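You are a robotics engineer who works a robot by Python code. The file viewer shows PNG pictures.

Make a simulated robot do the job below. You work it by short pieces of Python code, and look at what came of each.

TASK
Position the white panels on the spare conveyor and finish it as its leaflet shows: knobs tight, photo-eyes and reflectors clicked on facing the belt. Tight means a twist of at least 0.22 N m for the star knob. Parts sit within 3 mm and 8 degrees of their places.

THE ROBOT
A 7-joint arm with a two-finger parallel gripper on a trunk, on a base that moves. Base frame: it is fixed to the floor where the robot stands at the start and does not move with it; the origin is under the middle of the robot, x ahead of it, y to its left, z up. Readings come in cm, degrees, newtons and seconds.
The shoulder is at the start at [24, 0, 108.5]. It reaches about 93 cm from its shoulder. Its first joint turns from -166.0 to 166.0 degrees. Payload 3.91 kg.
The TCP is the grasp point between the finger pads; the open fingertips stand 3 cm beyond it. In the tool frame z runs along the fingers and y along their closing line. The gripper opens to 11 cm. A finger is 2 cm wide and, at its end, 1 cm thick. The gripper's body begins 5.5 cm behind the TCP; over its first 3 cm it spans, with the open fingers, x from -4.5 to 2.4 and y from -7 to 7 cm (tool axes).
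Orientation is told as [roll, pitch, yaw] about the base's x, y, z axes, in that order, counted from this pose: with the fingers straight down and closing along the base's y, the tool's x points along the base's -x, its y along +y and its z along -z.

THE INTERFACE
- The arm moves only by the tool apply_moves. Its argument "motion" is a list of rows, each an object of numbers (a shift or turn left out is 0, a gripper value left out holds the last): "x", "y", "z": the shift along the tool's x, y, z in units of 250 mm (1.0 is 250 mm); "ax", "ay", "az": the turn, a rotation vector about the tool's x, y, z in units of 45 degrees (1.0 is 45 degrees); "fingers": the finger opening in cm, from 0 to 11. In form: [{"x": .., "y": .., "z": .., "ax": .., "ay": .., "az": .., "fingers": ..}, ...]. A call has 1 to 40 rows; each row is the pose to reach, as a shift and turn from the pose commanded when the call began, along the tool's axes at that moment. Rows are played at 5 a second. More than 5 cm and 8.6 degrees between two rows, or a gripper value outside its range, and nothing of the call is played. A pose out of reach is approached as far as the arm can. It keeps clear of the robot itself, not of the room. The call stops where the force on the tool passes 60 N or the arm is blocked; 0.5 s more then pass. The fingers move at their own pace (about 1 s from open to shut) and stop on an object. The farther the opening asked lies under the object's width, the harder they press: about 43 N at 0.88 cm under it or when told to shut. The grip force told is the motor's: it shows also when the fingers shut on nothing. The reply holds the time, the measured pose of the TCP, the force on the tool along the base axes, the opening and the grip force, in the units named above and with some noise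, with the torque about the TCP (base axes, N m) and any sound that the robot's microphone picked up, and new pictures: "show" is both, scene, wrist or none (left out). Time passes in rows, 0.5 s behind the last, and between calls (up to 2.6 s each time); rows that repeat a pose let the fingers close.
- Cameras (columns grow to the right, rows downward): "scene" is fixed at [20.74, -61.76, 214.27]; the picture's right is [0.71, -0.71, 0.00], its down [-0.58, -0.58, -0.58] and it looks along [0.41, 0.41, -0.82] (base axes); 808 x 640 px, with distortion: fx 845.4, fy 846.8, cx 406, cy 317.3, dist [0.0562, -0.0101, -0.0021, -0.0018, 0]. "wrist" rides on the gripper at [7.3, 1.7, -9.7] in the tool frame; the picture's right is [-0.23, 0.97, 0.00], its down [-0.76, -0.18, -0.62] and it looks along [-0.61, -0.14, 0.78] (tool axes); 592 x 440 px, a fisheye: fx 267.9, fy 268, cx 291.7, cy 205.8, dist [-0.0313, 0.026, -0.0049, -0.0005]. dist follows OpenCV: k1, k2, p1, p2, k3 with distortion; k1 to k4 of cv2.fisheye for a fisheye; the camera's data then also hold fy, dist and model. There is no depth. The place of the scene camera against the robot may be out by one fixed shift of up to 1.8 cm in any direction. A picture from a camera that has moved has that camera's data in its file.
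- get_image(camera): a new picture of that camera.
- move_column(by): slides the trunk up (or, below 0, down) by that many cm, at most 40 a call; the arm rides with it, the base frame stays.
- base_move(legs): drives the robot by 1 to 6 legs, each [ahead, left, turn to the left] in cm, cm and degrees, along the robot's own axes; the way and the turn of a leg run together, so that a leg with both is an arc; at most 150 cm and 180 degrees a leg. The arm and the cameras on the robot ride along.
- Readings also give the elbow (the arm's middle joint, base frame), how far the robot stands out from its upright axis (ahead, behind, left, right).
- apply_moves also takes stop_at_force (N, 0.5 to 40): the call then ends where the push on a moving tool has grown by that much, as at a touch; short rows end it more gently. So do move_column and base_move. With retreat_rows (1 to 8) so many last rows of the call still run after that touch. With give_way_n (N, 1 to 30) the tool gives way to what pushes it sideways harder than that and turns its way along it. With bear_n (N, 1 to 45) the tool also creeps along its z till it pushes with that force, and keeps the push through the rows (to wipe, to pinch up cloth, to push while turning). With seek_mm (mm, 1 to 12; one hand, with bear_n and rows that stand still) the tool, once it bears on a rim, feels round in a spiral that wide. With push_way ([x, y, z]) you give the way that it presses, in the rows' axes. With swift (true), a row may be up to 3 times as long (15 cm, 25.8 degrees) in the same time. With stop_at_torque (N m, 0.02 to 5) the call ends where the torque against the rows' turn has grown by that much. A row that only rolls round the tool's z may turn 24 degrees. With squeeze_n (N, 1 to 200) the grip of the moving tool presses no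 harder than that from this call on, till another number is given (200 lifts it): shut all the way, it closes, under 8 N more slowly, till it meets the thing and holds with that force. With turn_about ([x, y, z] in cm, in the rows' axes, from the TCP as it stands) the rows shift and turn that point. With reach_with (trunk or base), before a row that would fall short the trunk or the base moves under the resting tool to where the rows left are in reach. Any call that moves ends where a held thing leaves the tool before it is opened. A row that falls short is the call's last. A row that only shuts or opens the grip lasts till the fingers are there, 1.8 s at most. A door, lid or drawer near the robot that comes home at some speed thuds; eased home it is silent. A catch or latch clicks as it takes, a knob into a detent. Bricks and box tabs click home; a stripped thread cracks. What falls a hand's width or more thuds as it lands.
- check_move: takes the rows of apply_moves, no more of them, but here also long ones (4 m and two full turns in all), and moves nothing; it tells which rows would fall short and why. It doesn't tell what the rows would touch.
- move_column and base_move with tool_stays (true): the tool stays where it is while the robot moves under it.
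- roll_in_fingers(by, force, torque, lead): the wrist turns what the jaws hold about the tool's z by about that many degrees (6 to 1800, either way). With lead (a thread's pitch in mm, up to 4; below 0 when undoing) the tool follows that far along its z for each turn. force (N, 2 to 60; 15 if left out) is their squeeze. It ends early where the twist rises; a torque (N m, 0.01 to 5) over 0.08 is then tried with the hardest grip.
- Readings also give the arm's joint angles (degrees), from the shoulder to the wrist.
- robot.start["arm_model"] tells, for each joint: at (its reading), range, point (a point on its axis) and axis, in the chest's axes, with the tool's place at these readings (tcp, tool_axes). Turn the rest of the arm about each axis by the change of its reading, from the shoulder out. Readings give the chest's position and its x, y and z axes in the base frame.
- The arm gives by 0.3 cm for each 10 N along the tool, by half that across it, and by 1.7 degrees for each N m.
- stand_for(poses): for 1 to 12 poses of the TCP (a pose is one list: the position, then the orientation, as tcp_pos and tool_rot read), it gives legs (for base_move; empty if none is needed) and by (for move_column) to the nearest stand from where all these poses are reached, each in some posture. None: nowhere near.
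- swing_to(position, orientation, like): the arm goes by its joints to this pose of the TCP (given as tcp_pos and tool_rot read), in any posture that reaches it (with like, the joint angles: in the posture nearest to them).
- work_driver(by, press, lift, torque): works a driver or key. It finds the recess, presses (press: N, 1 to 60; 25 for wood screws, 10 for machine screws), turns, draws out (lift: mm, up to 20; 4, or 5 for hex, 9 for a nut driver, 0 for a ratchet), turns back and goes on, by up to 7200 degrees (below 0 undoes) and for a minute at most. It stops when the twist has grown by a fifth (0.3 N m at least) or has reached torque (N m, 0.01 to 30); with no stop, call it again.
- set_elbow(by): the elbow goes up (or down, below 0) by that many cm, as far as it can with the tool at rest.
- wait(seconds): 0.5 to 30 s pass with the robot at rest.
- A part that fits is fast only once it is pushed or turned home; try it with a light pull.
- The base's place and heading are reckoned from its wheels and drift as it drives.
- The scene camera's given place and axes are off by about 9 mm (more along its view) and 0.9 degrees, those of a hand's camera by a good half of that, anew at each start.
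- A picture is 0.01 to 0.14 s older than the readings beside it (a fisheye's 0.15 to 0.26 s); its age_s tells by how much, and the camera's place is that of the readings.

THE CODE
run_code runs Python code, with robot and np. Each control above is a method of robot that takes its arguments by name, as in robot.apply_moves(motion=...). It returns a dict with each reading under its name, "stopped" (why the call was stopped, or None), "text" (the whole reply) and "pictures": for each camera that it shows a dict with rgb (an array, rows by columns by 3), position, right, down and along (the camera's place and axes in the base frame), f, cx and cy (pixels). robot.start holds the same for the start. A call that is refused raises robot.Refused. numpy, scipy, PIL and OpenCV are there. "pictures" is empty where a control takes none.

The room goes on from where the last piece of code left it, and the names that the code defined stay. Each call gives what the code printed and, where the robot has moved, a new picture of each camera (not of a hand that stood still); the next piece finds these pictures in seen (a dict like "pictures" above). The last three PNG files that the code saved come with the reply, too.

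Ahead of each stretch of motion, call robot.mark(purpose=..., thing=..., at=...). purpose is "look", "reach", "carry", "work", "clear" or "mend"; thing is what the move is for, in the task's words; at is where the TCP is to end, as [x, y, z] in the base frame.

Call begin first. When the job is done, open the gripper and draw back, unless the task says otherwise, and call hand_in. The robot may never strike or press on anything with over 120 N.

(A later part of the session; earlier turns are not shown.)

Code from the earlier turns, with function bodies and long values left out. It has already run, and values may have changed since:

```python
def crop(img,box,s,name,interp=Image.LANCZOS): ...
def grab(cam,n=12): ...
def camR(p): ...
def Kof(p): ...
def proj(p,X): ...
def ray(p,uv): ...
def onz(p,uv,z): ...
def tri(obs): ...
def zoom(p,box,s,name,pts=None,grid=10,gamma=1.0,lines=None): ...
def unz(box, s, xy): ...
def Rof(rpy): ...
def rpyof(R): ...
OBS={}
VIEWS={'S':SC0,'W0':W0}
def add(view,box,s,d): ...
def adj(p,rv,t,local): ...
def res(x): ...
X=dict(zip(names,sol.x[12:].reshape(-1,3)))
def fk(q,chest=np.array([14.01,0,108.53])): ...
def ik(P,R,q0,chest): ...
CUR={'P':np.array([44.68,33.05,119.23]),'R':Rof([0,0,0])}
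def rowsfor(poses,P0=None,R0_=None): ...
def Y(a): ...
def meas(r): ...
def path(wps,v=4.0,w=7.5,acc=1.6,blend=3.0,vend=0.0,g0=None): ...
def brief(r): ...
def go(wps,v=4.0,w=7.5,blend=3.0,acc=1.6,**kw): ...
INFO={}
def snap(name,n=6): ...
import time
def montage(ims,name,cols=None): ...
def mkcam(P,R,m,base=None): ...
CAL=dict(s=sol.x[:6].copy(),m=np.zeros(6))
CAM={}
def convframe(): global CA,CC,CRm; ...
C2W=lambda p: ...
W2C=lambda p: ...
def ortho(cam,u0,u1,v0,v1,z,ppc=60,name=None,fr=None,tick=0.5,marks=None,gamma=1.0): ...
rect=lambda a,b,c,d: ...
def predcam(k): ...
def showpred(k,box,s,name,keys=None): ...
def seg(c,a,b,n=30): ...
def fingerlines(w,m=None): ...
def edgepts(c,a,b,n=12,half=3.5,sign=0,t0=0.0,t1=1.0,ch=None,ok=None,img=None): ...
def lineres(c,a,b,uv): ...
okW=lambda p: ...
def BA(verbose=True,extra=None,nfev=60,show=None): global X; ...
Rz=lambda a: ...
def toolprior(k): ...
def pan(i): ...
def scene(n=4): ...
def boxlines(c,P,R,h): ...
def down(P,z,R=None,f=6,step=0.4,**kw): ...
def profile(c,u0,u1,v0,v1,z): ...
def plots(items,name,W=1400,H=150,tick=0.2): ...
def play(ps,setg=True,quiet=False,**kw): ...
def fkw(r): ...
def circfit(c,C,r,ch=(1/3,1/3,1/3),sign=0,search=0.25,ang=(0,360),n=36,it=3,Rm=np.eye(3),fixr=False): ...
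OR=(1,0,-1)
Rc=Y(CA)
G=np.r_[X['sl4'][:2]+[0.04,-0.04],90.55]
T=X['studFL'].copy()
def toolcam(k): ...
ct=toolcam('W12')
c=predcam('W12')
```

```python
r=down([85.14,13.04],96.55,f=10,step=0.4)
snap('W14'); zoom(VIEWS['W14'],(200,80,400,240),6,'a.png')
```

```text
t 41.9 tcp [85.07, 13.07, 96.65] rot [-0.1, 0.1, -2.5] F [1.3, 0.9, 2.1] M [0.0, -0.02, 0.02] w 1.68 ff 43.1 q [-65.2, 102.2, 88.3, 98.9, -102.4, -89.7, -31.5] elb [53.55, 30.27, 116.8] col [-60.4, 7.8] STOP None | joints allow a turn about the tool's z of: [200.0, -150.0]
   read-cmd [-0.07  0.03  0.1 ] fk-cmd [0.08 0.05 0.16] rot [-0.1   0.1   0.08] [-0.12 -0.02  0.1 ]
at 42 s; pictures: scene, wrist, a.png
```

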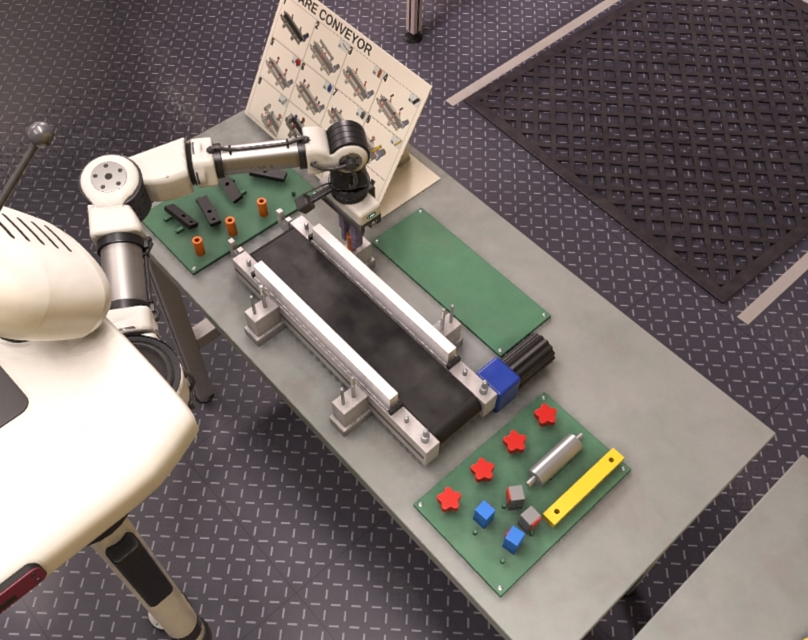

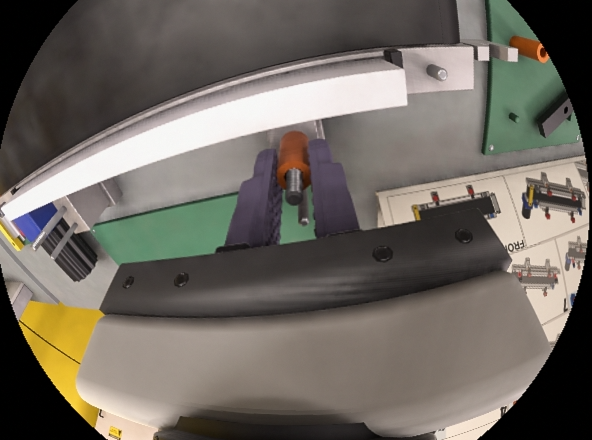

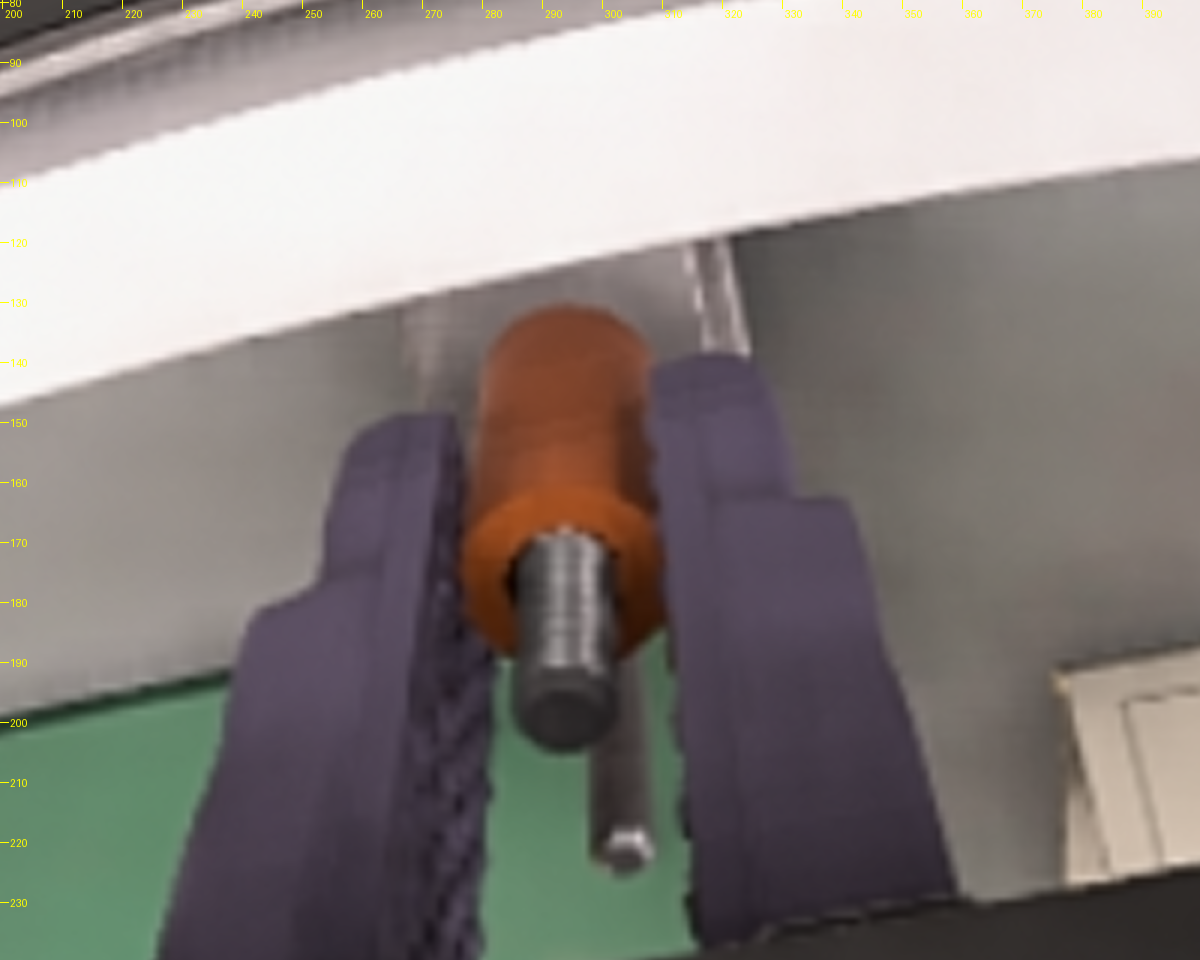

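```python
INFO['W14']['nocmd']=True
def fetch_sleeve(sk,tk,name,off=(0.0,0.0)):
    P=CUR['P'].copy(); s=X[sk]; T=X[tk]
    robot.mark(purpose='clear',thing='orange sleeve',at=[P[0],P[1],102.3])
    play([(P,Rc,3.4)])
    G=np.r_[s[:2]+off,90.55]
    robot.mark(purpose='reach',thing='orange sleeve',at=G.round(1).tolist())
    go([([P[0],P[1],103],Rc),([G[0],G[1],102],Rc),(G,Rc)],blend=3.5)
    play([(G,Rc,0.6)]); snap(name+'g')
    robot.mark(purpose='carry',thing='orange sleeve',at=[round(T[0],1),round(T[1],1),96.7])
    go([([G[0],G[1],104.6],Rc),([T[0],T[1]+1.5,104.8],Rc),([T[0]+0.05,T[1]+0.03,103.4],Rc)],blend=5); snap(name)
    ct=toolcam(name); print('rim',circfit(ct,[0,0,1.1],0.9,OR,-1,ang=(120,240),fixr=True),'bottom',circfit(ct,[0,0,4.8],0.9,OR,-1,ang=(-70,70),fixr=True))
fetch_sleeve('sl3','studFR','W15',(0.04,0.0))
c=predcam('W15'); print(toolprior('W15')[0])
zoom(c,(265,80,335,150),10,'a.png',pts=proj(c,list(X.values())))
zoom(c,(100,70,260,190),8,'b.png',pts=proj(c,list(X.values())))
zoom(c,(400,30,560,150),8,'c.png',pts=proj(c,list(X.values())))
```

```text
t 42.9 tcp [85.2, 13.09, 96.71] rot [-0.1, 0.0, -2.5] F [0.0, -0.4, 0.5] M [0.0, 0.01, -0.02] w 3.37 ff 0.1 q [-65.2, 102.1, 88.4, 99.0, -102.3, -89.6, -31.5] elb [53.55, 30.27, 116.8] col [-60.4, 7.8] STOP None | mean force: [0.08, -0.01, 1.51] | joints allow a turn about the tool's z of: [200.0, -150.0]
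   read-cmd [0.06 0.05 0.16] fk-cmd [0.06 0.02 0.01] rot [-0.1   0.    0.08] [-0.13 -0.01  0.02]
t 45.9 tcp [81.72, 35.5, 90.55] rot [-0.1, 0.0, -2.5] F [0.1, 1.0, 0.5] M [-0.01, 0.0, 0.0] w 3.37 ff 0.1 q [-79.4, 95.2, 92.2, 83.6, -95.5, -88.4, -1.6] elb [45.69, 34.33, 111.83] col [-60.4, 7.8] STOP None | joints allow a turn about the tool's z of: [170.0, -170.0]
   read-cmd [0.11 0.16 0.  ] fk-cmd [0.1 0.1 0.1] rot [-0.1   0.    0.08] [-0.09 -0.01  0.03]
t 46.6 tcp [81.69, 35.49, 90.55] rot [-0.1, 0.0, -2.6] F [0.3, 0.7, 0.3] M [0.04, 0.02, -0.01] w 1.67 ff 43.3 q [-79.4, 95.2, 92.2, 83.7, -95.5, -88.4, -1.7] elb [45.69, 34.33, 111.83] col [-60.4, 7.8] STOP None | mean force: [0.21, 0.19, -0.05] | joints allow a turn about the tool's z of: [170.0, -170.0]
   read-cmd [0.08 0.15 0.  ] fk-cmd [0.1  0.03 0.09] rot [-0.1   0.   -0.02] [-0.09  0.    0.03]
t 50.7 tcp [84.05, -10.96, 103.45] rot [0.0, 0.0, -2.6] F [-0.1, -0.9, 0.0] M [-0.01, -0.02, -0.03] w 1.67 ff 42.7 q [-39.7, 108.5, 83.5, 99.1, -109.4, -93.1, -58.6] elb [64.04, 18.88, 120.88] col [-60.4, 7.8] STOP None | joints allow a turn about the tool's z of: [230.0, -120.0]
   read-cmd [ 0.03 -0.    0.05] fk-cmd [ 0.08  0.06 -0.06] rot [ 0.    0.   -0.02] [-0.14  0.02  0.04]
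rim (array([ 0.16, -0.01,  1.1 ]), 0.9, np.float64(0.00985637127298894)) bottom (array([0.15, 0.  , 4.8 ]), 0.9, np.float64(0.005264526118901824))
[ 84.07 -10.94 103.36]
at 51 s; pictures: scene, wrist, a.png, b.png, c.png
```

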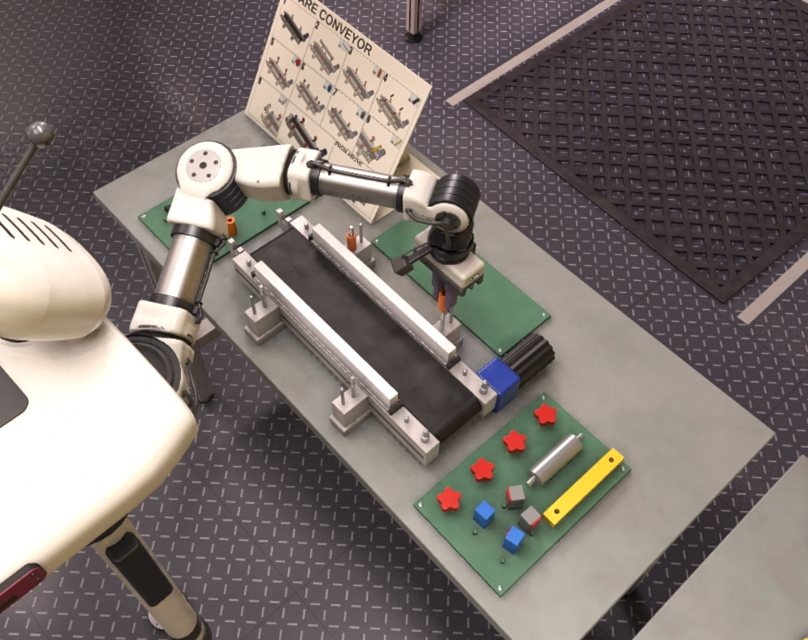

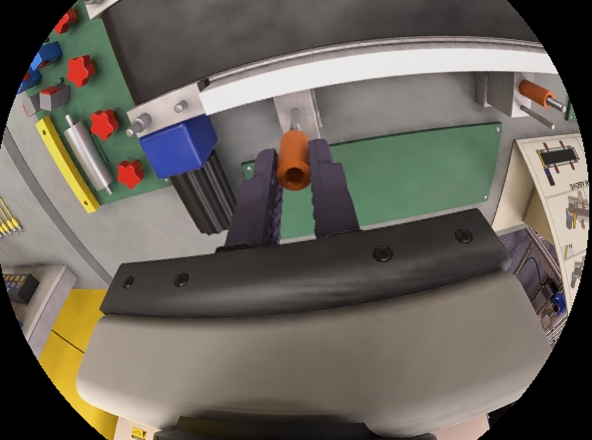

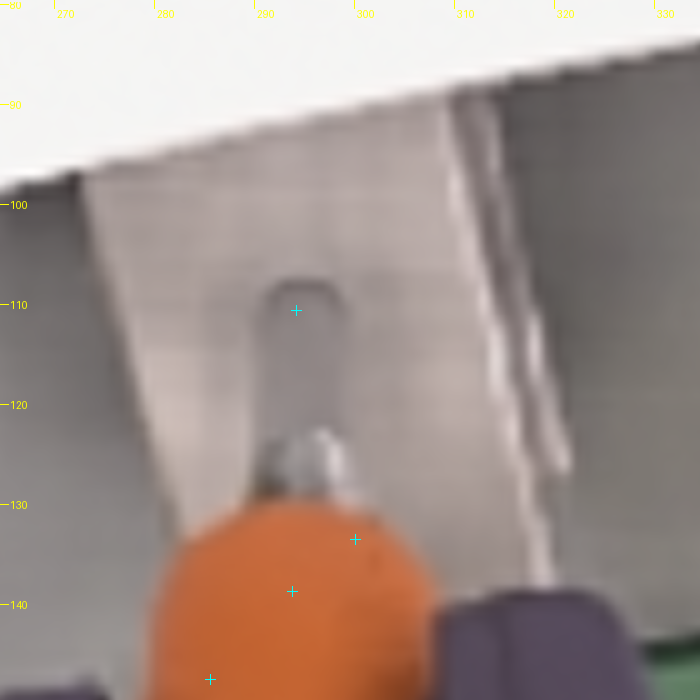

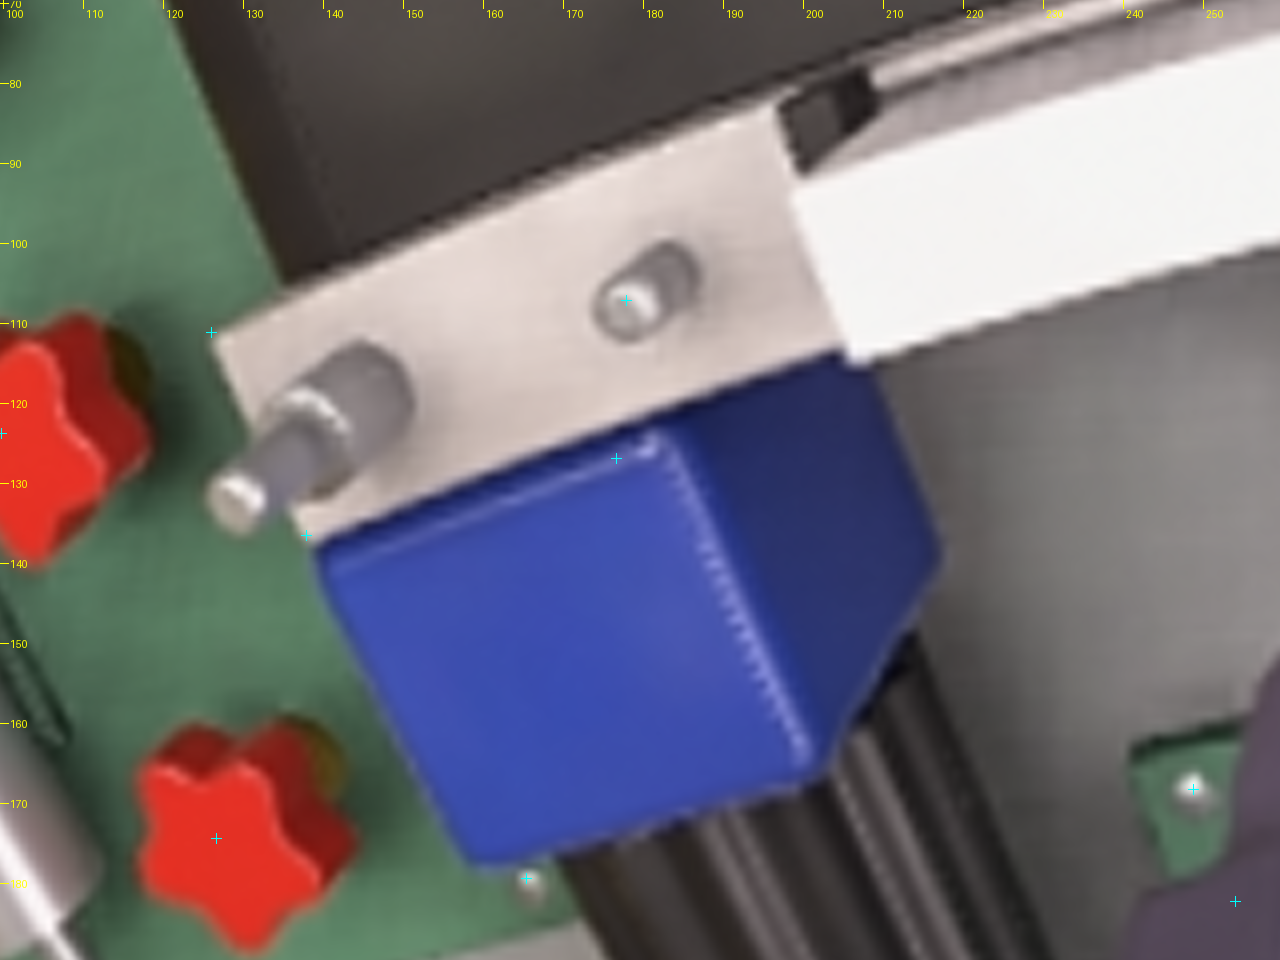

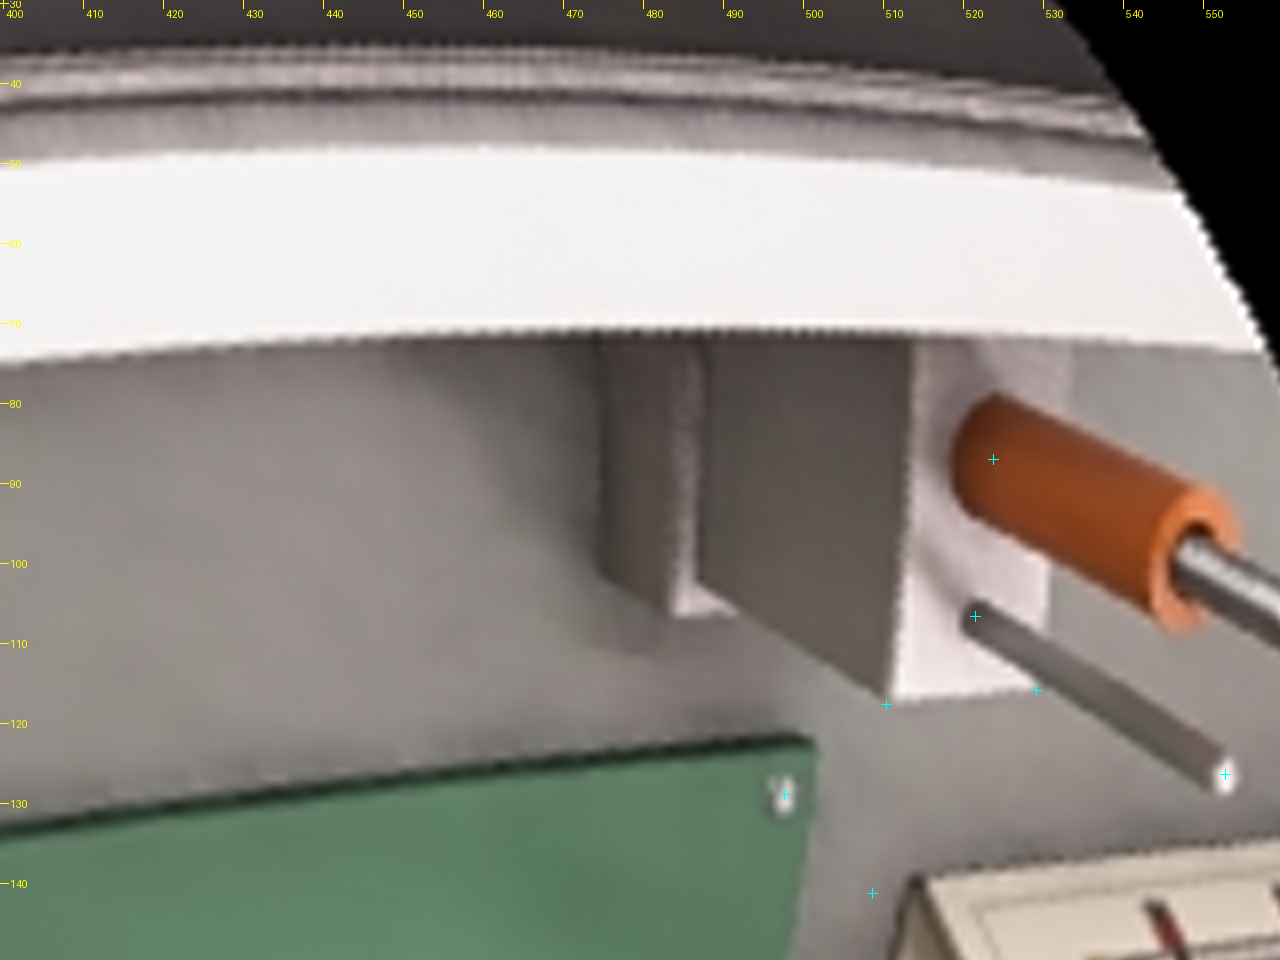

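```python
add('W15',(100,70,260,190),8,dict(railFRi=(213,338),railFRo=(308,542),pegFR=(630,307),postF=(236,504),mR2=(529,884),mP2=(1195,792),kn4=(232,842)))
add('W15',(400,30,560,150),8,dict(blkFL_or=(889,703),pinFL=(1226,775),mP1=(783,795)))
add('W15',(265,80,335,150),10,dict(studFRb=(300,318)))
add('W14',(200,80,400,240),6,dict(studFL=(566,710),pinFL=(626,857)))
OBS.pop(('W15','kn4'))
r=down([84.12,-10.94],96.55,f=10,step=0.5)
snap('W16'); INFO['W16']['nocmd']=True; zoom(VIEWS['W16'],(200,80,400,240),6,'a.png')
```

```text
t 53.8 tcp [84.07, -10.91, 96.76] rot [-0.1, -0.1, -2.6] F [3.3, -1.7, 5.7] M [-0.01, 0.03, 0.01] w 1.67 ff 43.1 q [-39.8, 104.3, 89.4, 102.5, -104.1, -87.3, -60.1] elb [64.68, 19.52, 117.82] col [-60.4, 7.8] STOP None | joints allow a turn about the tool's z of: [230.0, -120.0]
   read-cmd [-0.05  0.03  0.21] fk-cmd [0.04 0.03 0.28] rot [-0.1  -0.1  -0.03] [-0.19 -0.09  0.09]
at 54 s; pictures: scene, wrist, a.png
```

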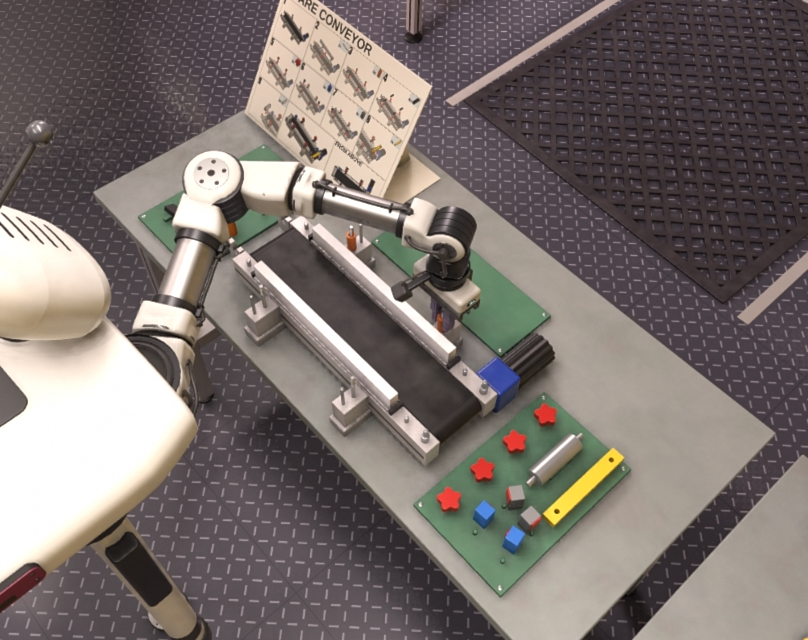

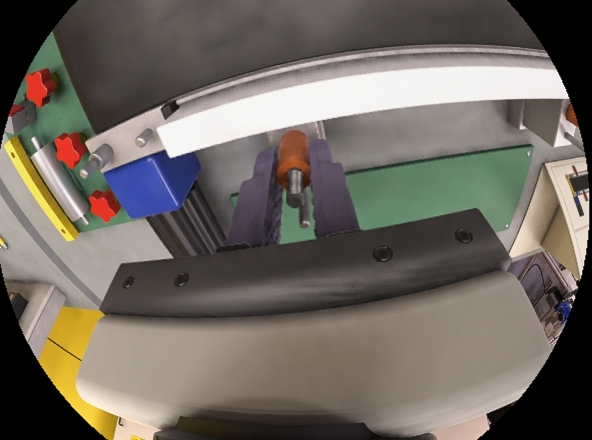

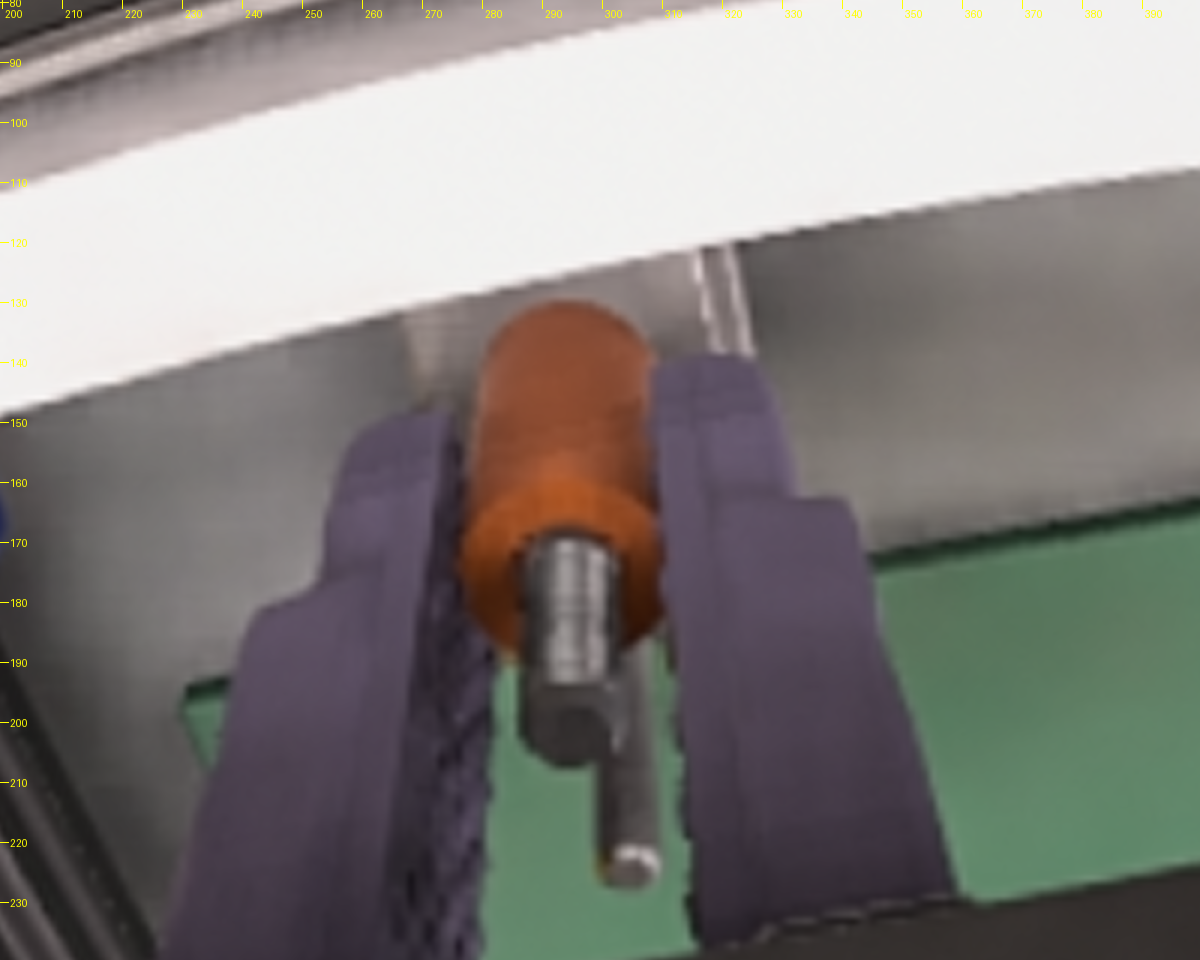

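```python
add('W16',(200,80,400,240),6,dict(studFR=(569,730),pinFR=(632,869)))
t0=time.time(); BA(show=('sl','stud','pin','peg','post')); print(time.time()-t0)
Rc=Y(CA)
fetch_sleeve('sl2','studNR','W17',(-0.04,-0.04))
c=predcam('W17'); print(toolprior('W17')[0])
zoom(c,(265,80,335,150),10,'a.png',pts=proj(c,list(X.values())))
zoom(c,(100,110,260,240),8,'b.png',pts=proj(c,list(X.values())))
zoom(c,(440,40,592,180),8,'c.png',pts=proj(c,list(X.values())))
```

```text
cost 102.78422006285285 scene [-0.75  0.82 -0.76  0.59  0.95  0.09] mount [ 0.08 -0.56 -0.22 -0.35 -0.13 -0.39] sd [0.07 0.06 0.06 0.03 0.02 0.09] finger [0.97 3.02 0.07] fres 1.3907442543748385
W0 [-0.09 -0.28  0.07  0.28  0.03 -0.07] tool-cmd [ 0.29  0.01 -0.07] [-0.09 -0.28  0.07]
W1 [-0.01  0.01  0.04 -0.   -0.01  0.06] tool-cmd [ 0.04 -0.02  0.07] [-0.01  0.    0.03]
W10 [-0.    0.   -0.01 -0.08 -0.01 -0.1 ] tool-cmd [-0.06  0.08 -0.04] [ 0.1  -0.18 -0.05]
W12 [-0.02  0.02  0.03 -0.04  0.02  0.03] tool-cmd [-0.04  0.07  0.07] [-0.1   0.14 -0.04]
W14 [ 0.    0.02 -0.    0.1  -0.11  0.09] tool-cmd [ 0.12 -0.04  0.23] [-0.08  0.07  0.04]
W15 [ 0.05 -0.02 -0.05 -0.01  0.03 -0.03] tool-cmd [ 0.04  0.05 -0.07] [-0.03  0.01 -0.05]
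W16 [-0.    0.01 -0.   -0.04 -0.03 -0.04] tool-cmd [-0.02 -0.    0.18] [-0.13 -0.07 -0.01]
W2 [-0.05  0.01 -0.01  0.01  0.04 -0.04] tool-cmd [ 0.02  0.17 -0.08] [ 0.13 -0.13 -0.09]
W3 [ 0.01  0.    0.04  0.05  0.05 -0.02] tool-cmd [0.17 0.03 0.04] [0.06 0.26 0.1 ]
W4 [ 0.03 -0.01 -0.05 -0.    0.03  0.06] tool-cmd [-0.01  0.06  0.01] [-0.31 -0.02 -0.06]
  big W4 blkFL_or [-1.97  0.04]
conv [74.54  1.49  0.  ] -2.4884171427647015
pegFL [82.04 22.36 93.17] | pegFR [ 80.2  -19.84  93.16] | pegNL [68.85 22.93 93.16] | pegNR [ 67.01 -19.26  93.16] | pinFL [87.23 12.93 96.82] | pinFLb [87.23 12.92 91.89] | pinFR [ 86.19 -10.99  96.82] | pinFRb [ 86.18 -11.    91.89] | pinNL [62.91 13.99 96.81] | pinNLb [62.91 13.99 91.89] | pinNR [61.85 -9.93 96.82] | pinNRb [61.84 -9.93 91.89] | postF [ 80.04 -24.24  94.98] | postN [ 66.76 -23.77  94.98] | sl1 [66.56 35.98 89.46] | sl2 [74.05 35.67 89.46] | sl3 [81.54 35.37 89.46] | sl4 [89.01 35.04 89.46] | studFL [85.03 13.02 97.7 ] | studFLb [85.02 13.03 91.89] | studFR [ 83.99 -10.93  97.69] | studFRb [ 83.99 -10.93  91.89] | studNL [65.08 13.88 97.71] | studNLb [65.09 13.89 91.88] | studNR [ 64.03 -10.05  97.7 ] | studNRb [ 64.02 -10.06  91.89]
7.8573548793792725
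t 55.0 tcp [84.12, -10.96, 96.53] rot [-0.1, 0.0, -2.7] F [0.6, -0.6, -0.3] M [-0.01, -0.02, -0.02] w 3.36 ff 0.1 q [-39.6, 104.1, 89.6, 102.4, -103.9, -87.4, -60.1] elb [64.5, 19.41, 118.0] col [-60.5, 7.7] STOP None | joints allow a turn about the tool's z of: [230.0, -120.0]
   read-cmd [ 0.   -0.02 -0.02] fk-cmd [ 0.05 -0.01  0.04] rot [-0.1   0.   -0.21] [-0.01  0.04 -0.06]
t 59.3 tcp [74.22, 35.57, 90.49] rot [-0.1, 0.0, -2.7] F [0.3, -0.4, 0.3] M [0.01, -0.01, -0.02] w 3.36 ff 0.2 q [-91.6, 92.1, 88.6, 97.6, -92.4, -91.2, -3.6] elb [37.72, 36.01, 109.92] col [-60.5, 7.7] STOP None | joints allow a turn about the tool's z of: [170.0, -170.0]
   read-cmd [ 0.21 -0.06 -0.06] fk-cmd [0.13 0.01 0.01] rot [-0.1   0.   -0.21] [-0.13  0.09 -0.08]
t 60.1 tcp [74.21, 35.59, 90.5] rot [-0.1, 0.1, -2.5] F [0.3, 0.9, 0.3] M [0.01, 0.01, -0.01] w 1.66 ff 43.0 q [-91.6, 92.1, 88.6, 97.6, -92.3, -91.1, -3.6] elb [37.72, 36.01, 109.92] col [-60.5, 7.7] STOP None | mean force: [0.5, 0.46, -0.14] | joints allow a turn about the tool's z of: [170.0, -170.0]
   read-cmd [ 0.2  -0.04 -0.05] fk-cmd [0.17 0.04 0.01] rot [-0.1   0.1  -0.01] [-0.04 -0.02 -0.08]
t 64.4 tcp [63.95, -10.02, 103.53] rot [-0.1, 0.1, -2.5] F [0.8, -0.1, -0.1] M [0.02, 0.02, -0.02] w 1.66 ff 42.7 q [-54.9, 109.3, 68.8, 135.4, -118.4, -90.2, -81.8] elb [57.5, 25.51, 122.13] col [-60.5, 7.7] STOP None | joints allow a turn about the tool's z of: [260.0, -90.0]
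   read-cmd [-0.13  0.    0.13] fk-cmd [0.02 0.   0.07] rot [-0.1   0.1  -0.01] [-0.06  0.03 -0.04]
rim (array([ 0.05, -0.03,  1.1 ]), 0.9, np.float64(0.004652113359275345)) bottom (array([0.08, 0.02, 4.8 ]), 0.9, np.float64(0.004413794241873659))
[ 64.05 -10.04 103.47]
at 64 s; pictures: scene, wrist, a.png, b.png, c.png
```

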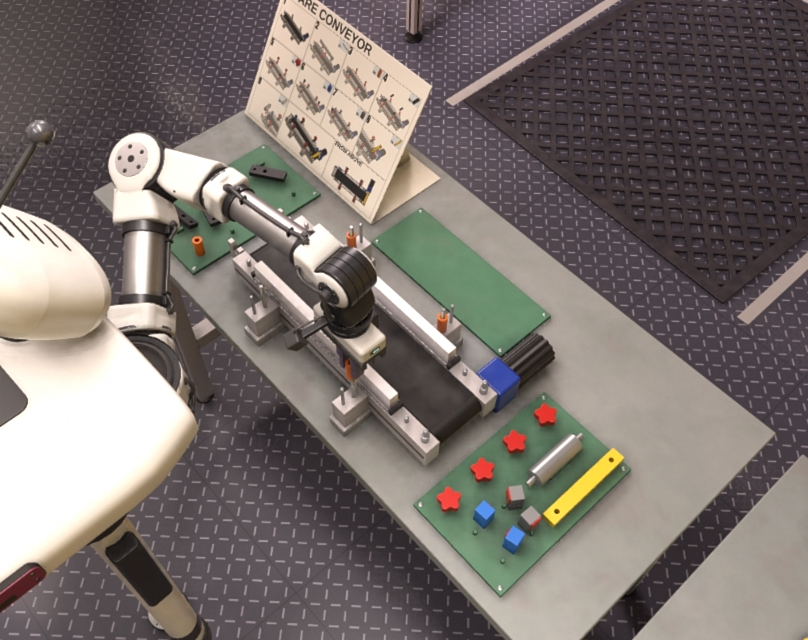

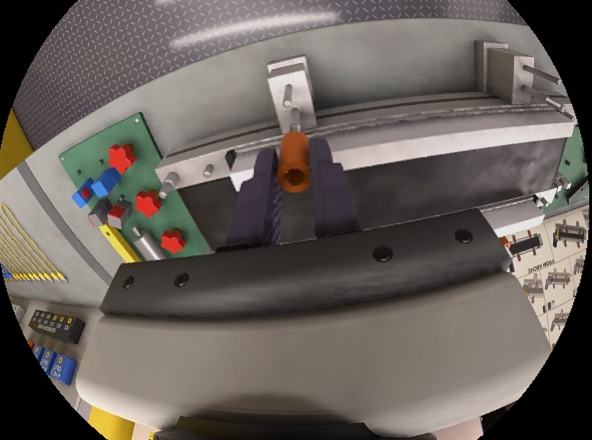

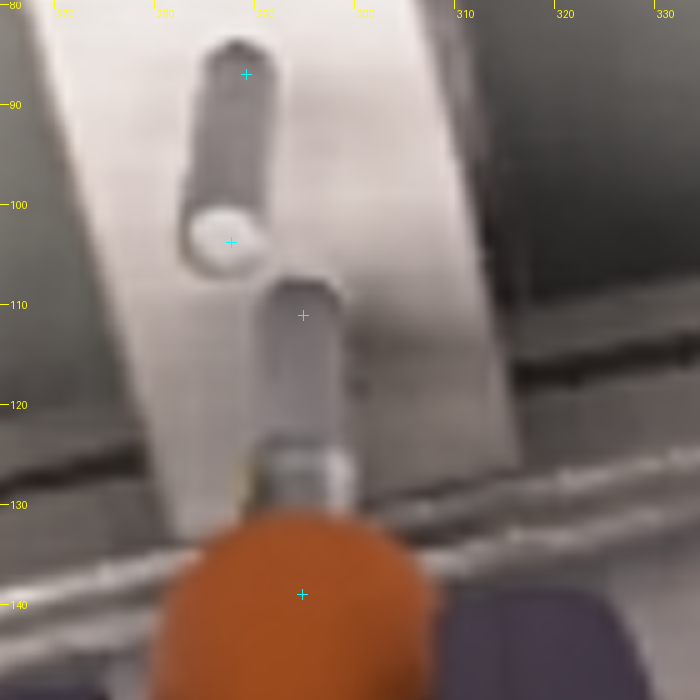

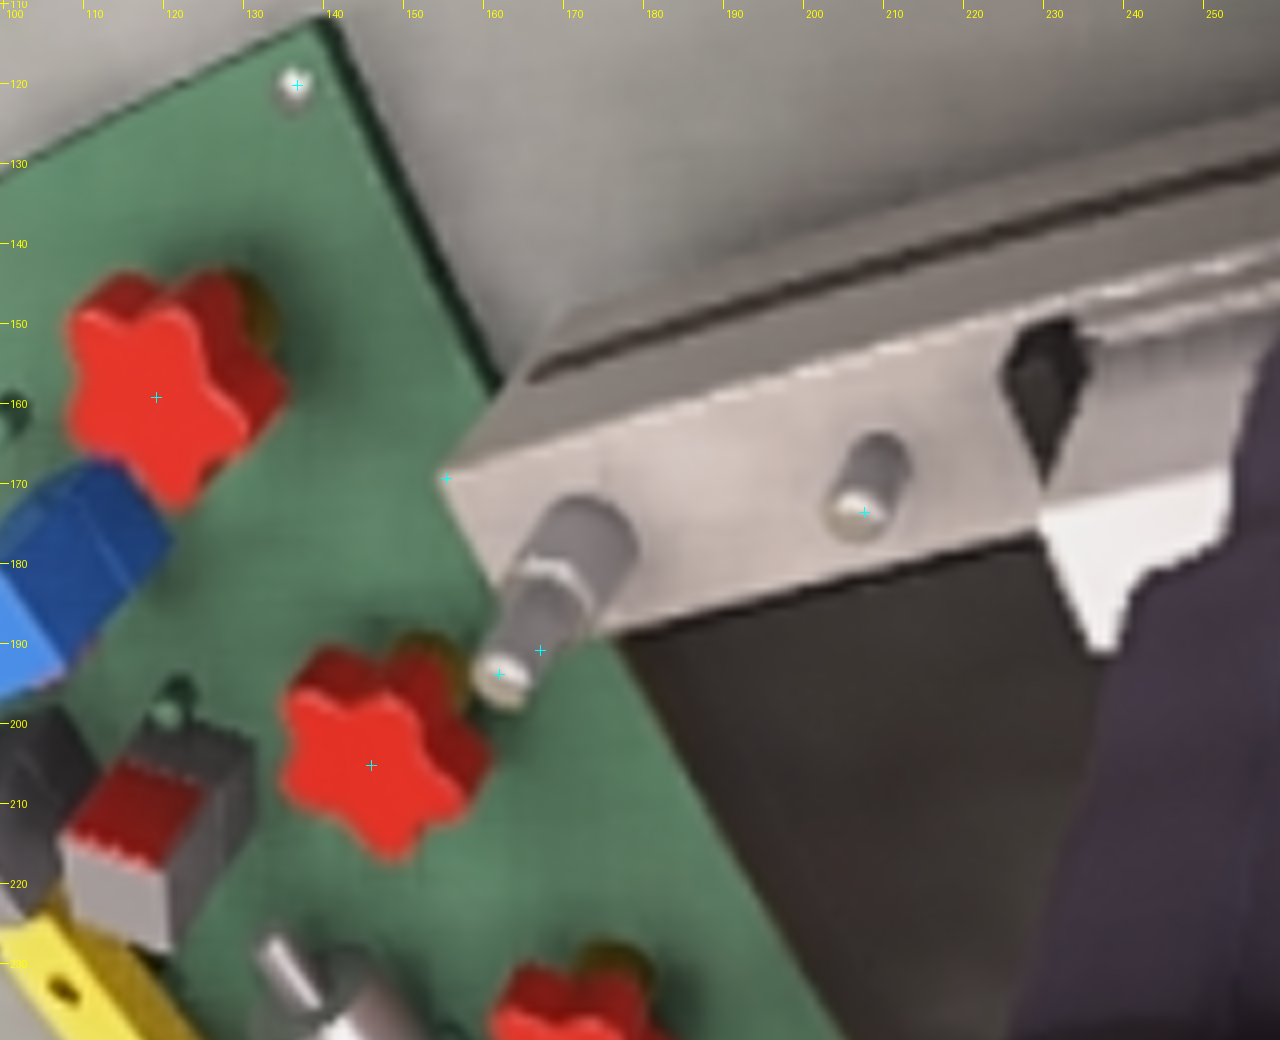

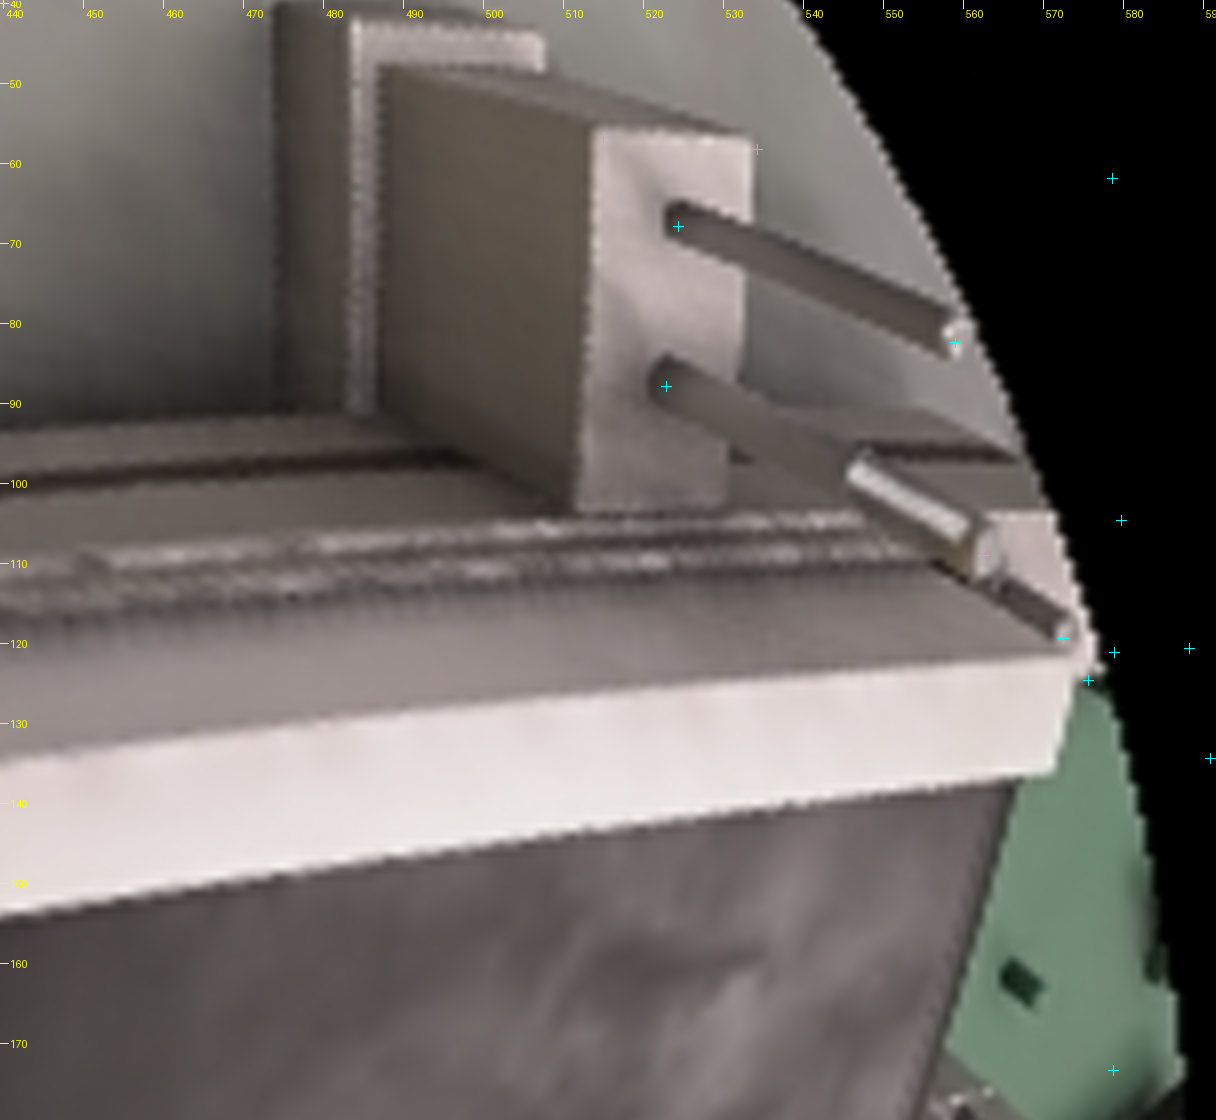

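```python
add('W17',(265,80,335,150),10,dict(pinNR=(224,243),pinNRb=(238,75),studNRb=(301,319)))
add('W17',(100,110,260,240),8,dict(mR1=(294,88),railNRo=(438,477),pegNR=(855,516),postN=(502,683)))
add('W17',(440,40,592,180),8,dict(blkNL_or=(592,128),blkNL_ol=(754,136)))
r=down(CUR['P'][:2]+[0.07,-0.02],96.55,f=10,step=0.5)
snap('W18'); INFO['W18']['nocmd']=True; zoom(VIEWS['W18'],(200,80,400,240),6,'a.png')
```

```text
t 67.6 tcp [63.95, -10.14, 96.59] rot [0.0, -0.1, -2.7] F [-0.8, -0.2, 3.8] M [0.03, 0.01, -0.01] w 1.66 ff 43.4 q [-53.7, 106.0, 79.5, 139.6, -108.3, -84.3, -84.0] elb [58.81, 25.66, 119.61] col [-60.5, 7.7] STOP None | joints allow a turn about the tool's z of: [260.0, -90.0]
   read-cmd [-0.2  -0.1   0.04] fk-cmd [-0.03 -0.06  0.16] rot [-0.   -0.1  -0.21] [-0.18  0.02 -0.12]
at 68 s; pictures: scene, wrist, a.png
```

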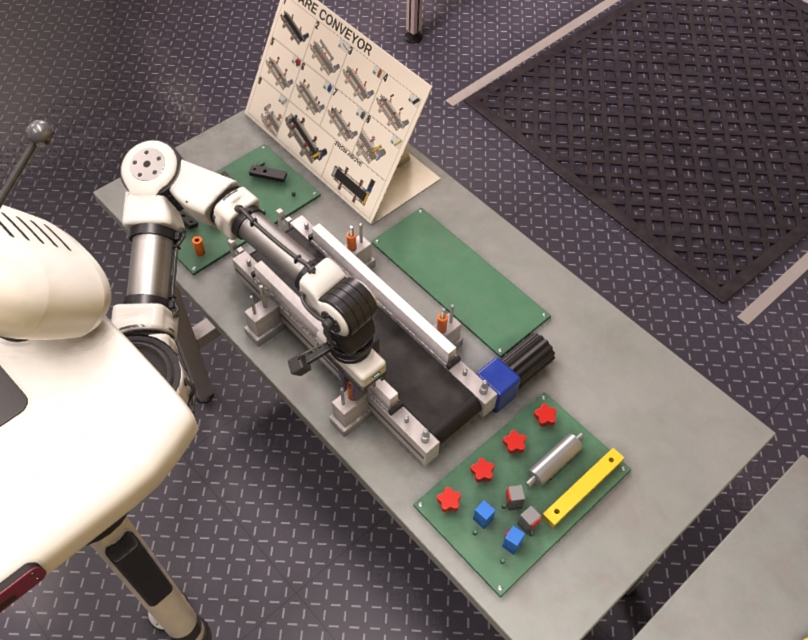

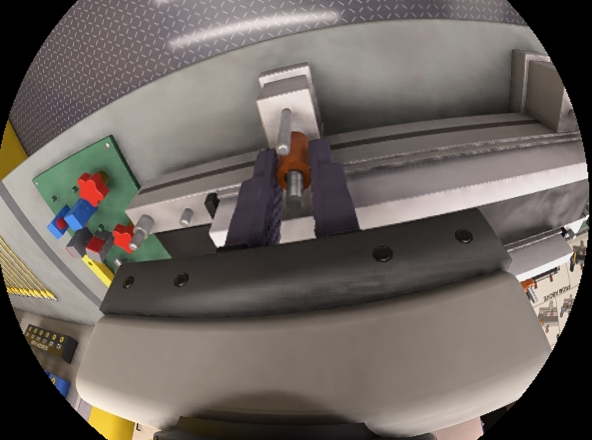

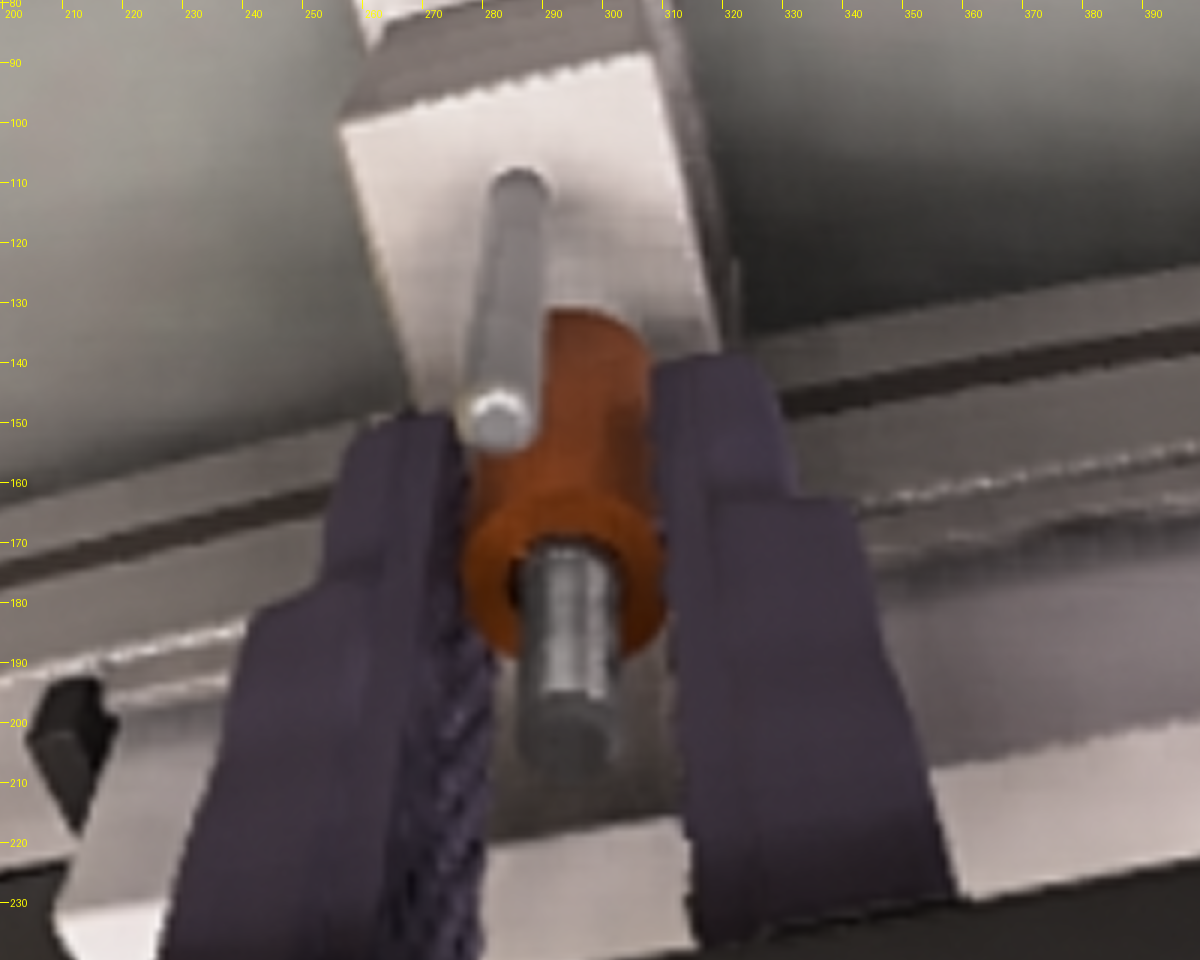

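```python
add('W18',(200,80,400,240),6,dict(pinNR=(498,425),pinNRb=(520,198),studNR=(568,742),blkNR_or=(339,127),blkNR_ol=(651,52)))
fetch_sleeve('sl1','studNL','W19',(-0.06,0.0))
c=predcam('W19'); print(toolprior('W19')[0])
zoom(c,(250,50,335,150),10,'a.png',pts=proj(c,list(X.values())))
zoom(c,(350,40,510,200),8,'b.png',pts=proj(c,list(X.values())))
```

```text
t 68.4 tcp [63.92, -10.03, 96.67] rot [0.0, -0.1, -2.7] F [0.4, 0.1, -0.2] M [-0.01, 0.01, 0.0] w 3.36 ff 0.0 q [-53.7, 106.0, 79.7, 139.7, -108.1, -84.2, -84.1] elb [58.81, 25.66, 119.61] col [-60.5, 7.7] STOP None | mean force: [0.28, 0.09, 1.31] | joints allow a turn about the tool's z of: [260.0, -90.0]
   read-cmd [-0.23  0.01  0.12] fk-cmd [-0.05 -0.04  0.03] rot [-0.   -0.1  -0.21] [-0.12 -0.02 -0.08]
t 72.7 tcp [66.35, 36.12, 90.54] rot [0.0, -0.1, -2.7] F [-0.5, 0.4, -0.3] M [-0.01, -0.01, -0.01] w 3.36 ff 0.1 q [-103.8, 90.2, 87.9, 108.7, -91.0, -92.0, -2.4] elb [30.03, 35.71, 109.94] col [-60.5, 7.7] STOP None | joints allow a turn about the tool's z of: [170.0, -170.0]
   read-cmd [-0.15  0.14 -0.01] fk-cmd [-0.04  0.13 -0.05] rot [-0.   -0.1  -0.21] [-0.13  0.08 -0.15]
t 73.4 tcp [66.35, 36.12, 90.53] rot [0.0, -0.1, -2.7] F [0.8, -0.8, 0.0] M [-0.02, 0.01, 0.01] w 1.67 ff 43.5 q [-103.9, 90.2, 87.9, 108.7, -91.0, -91.9, -2.5] elb [30.11, 35.83, 109.77] col [-61.0, 7.3] STOP None | mean force: [0.21, -0.04, -0.14] | joints allow a turn about the tool's z of: [170.0, -170.0]
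   read-cmd [-0.15  0.14 -0.02] fk-cmd [-0.07  0.18 -0.05] rot [-0.   -0.1  -0.21] [-0.14 -0.02  0.05]
t 76.3 tcp [65.23, 13.91, 103.44] rot [0.0, -0.1, -2.7] F [0.7, 0.0, -0.1] M [0.0, 0.0, -0.03] w 1.67 ff 42.9 q [-95.6, 106.5, 70.9, 131.7, -114.9, -92.5, -37.0] elb [35.39, 34.36, 120.72] col [-61.0, 7.3] STOP None | joints allow a turn about the tool's z of: [210.0, -30.0]
   read-cmd [ 0.1  -0.    0.04] fk-cmd [0.08 0.   0.07] rot [-0.   -0.1  -0.21] [-0.06 -0.09 -0.1 ]
rim (array([-0.16, -0.02,  1.1 ]), 0.9, np.float64(0.004834111310108524)) bottom (array([-0.13, -0.01,  4.8 ]), 0.9, np.float64(0.005713341895797475))
[ 65.21  13.92 103.43]
at 76 s; pictures: scene, wrist, a.png, b.png
```

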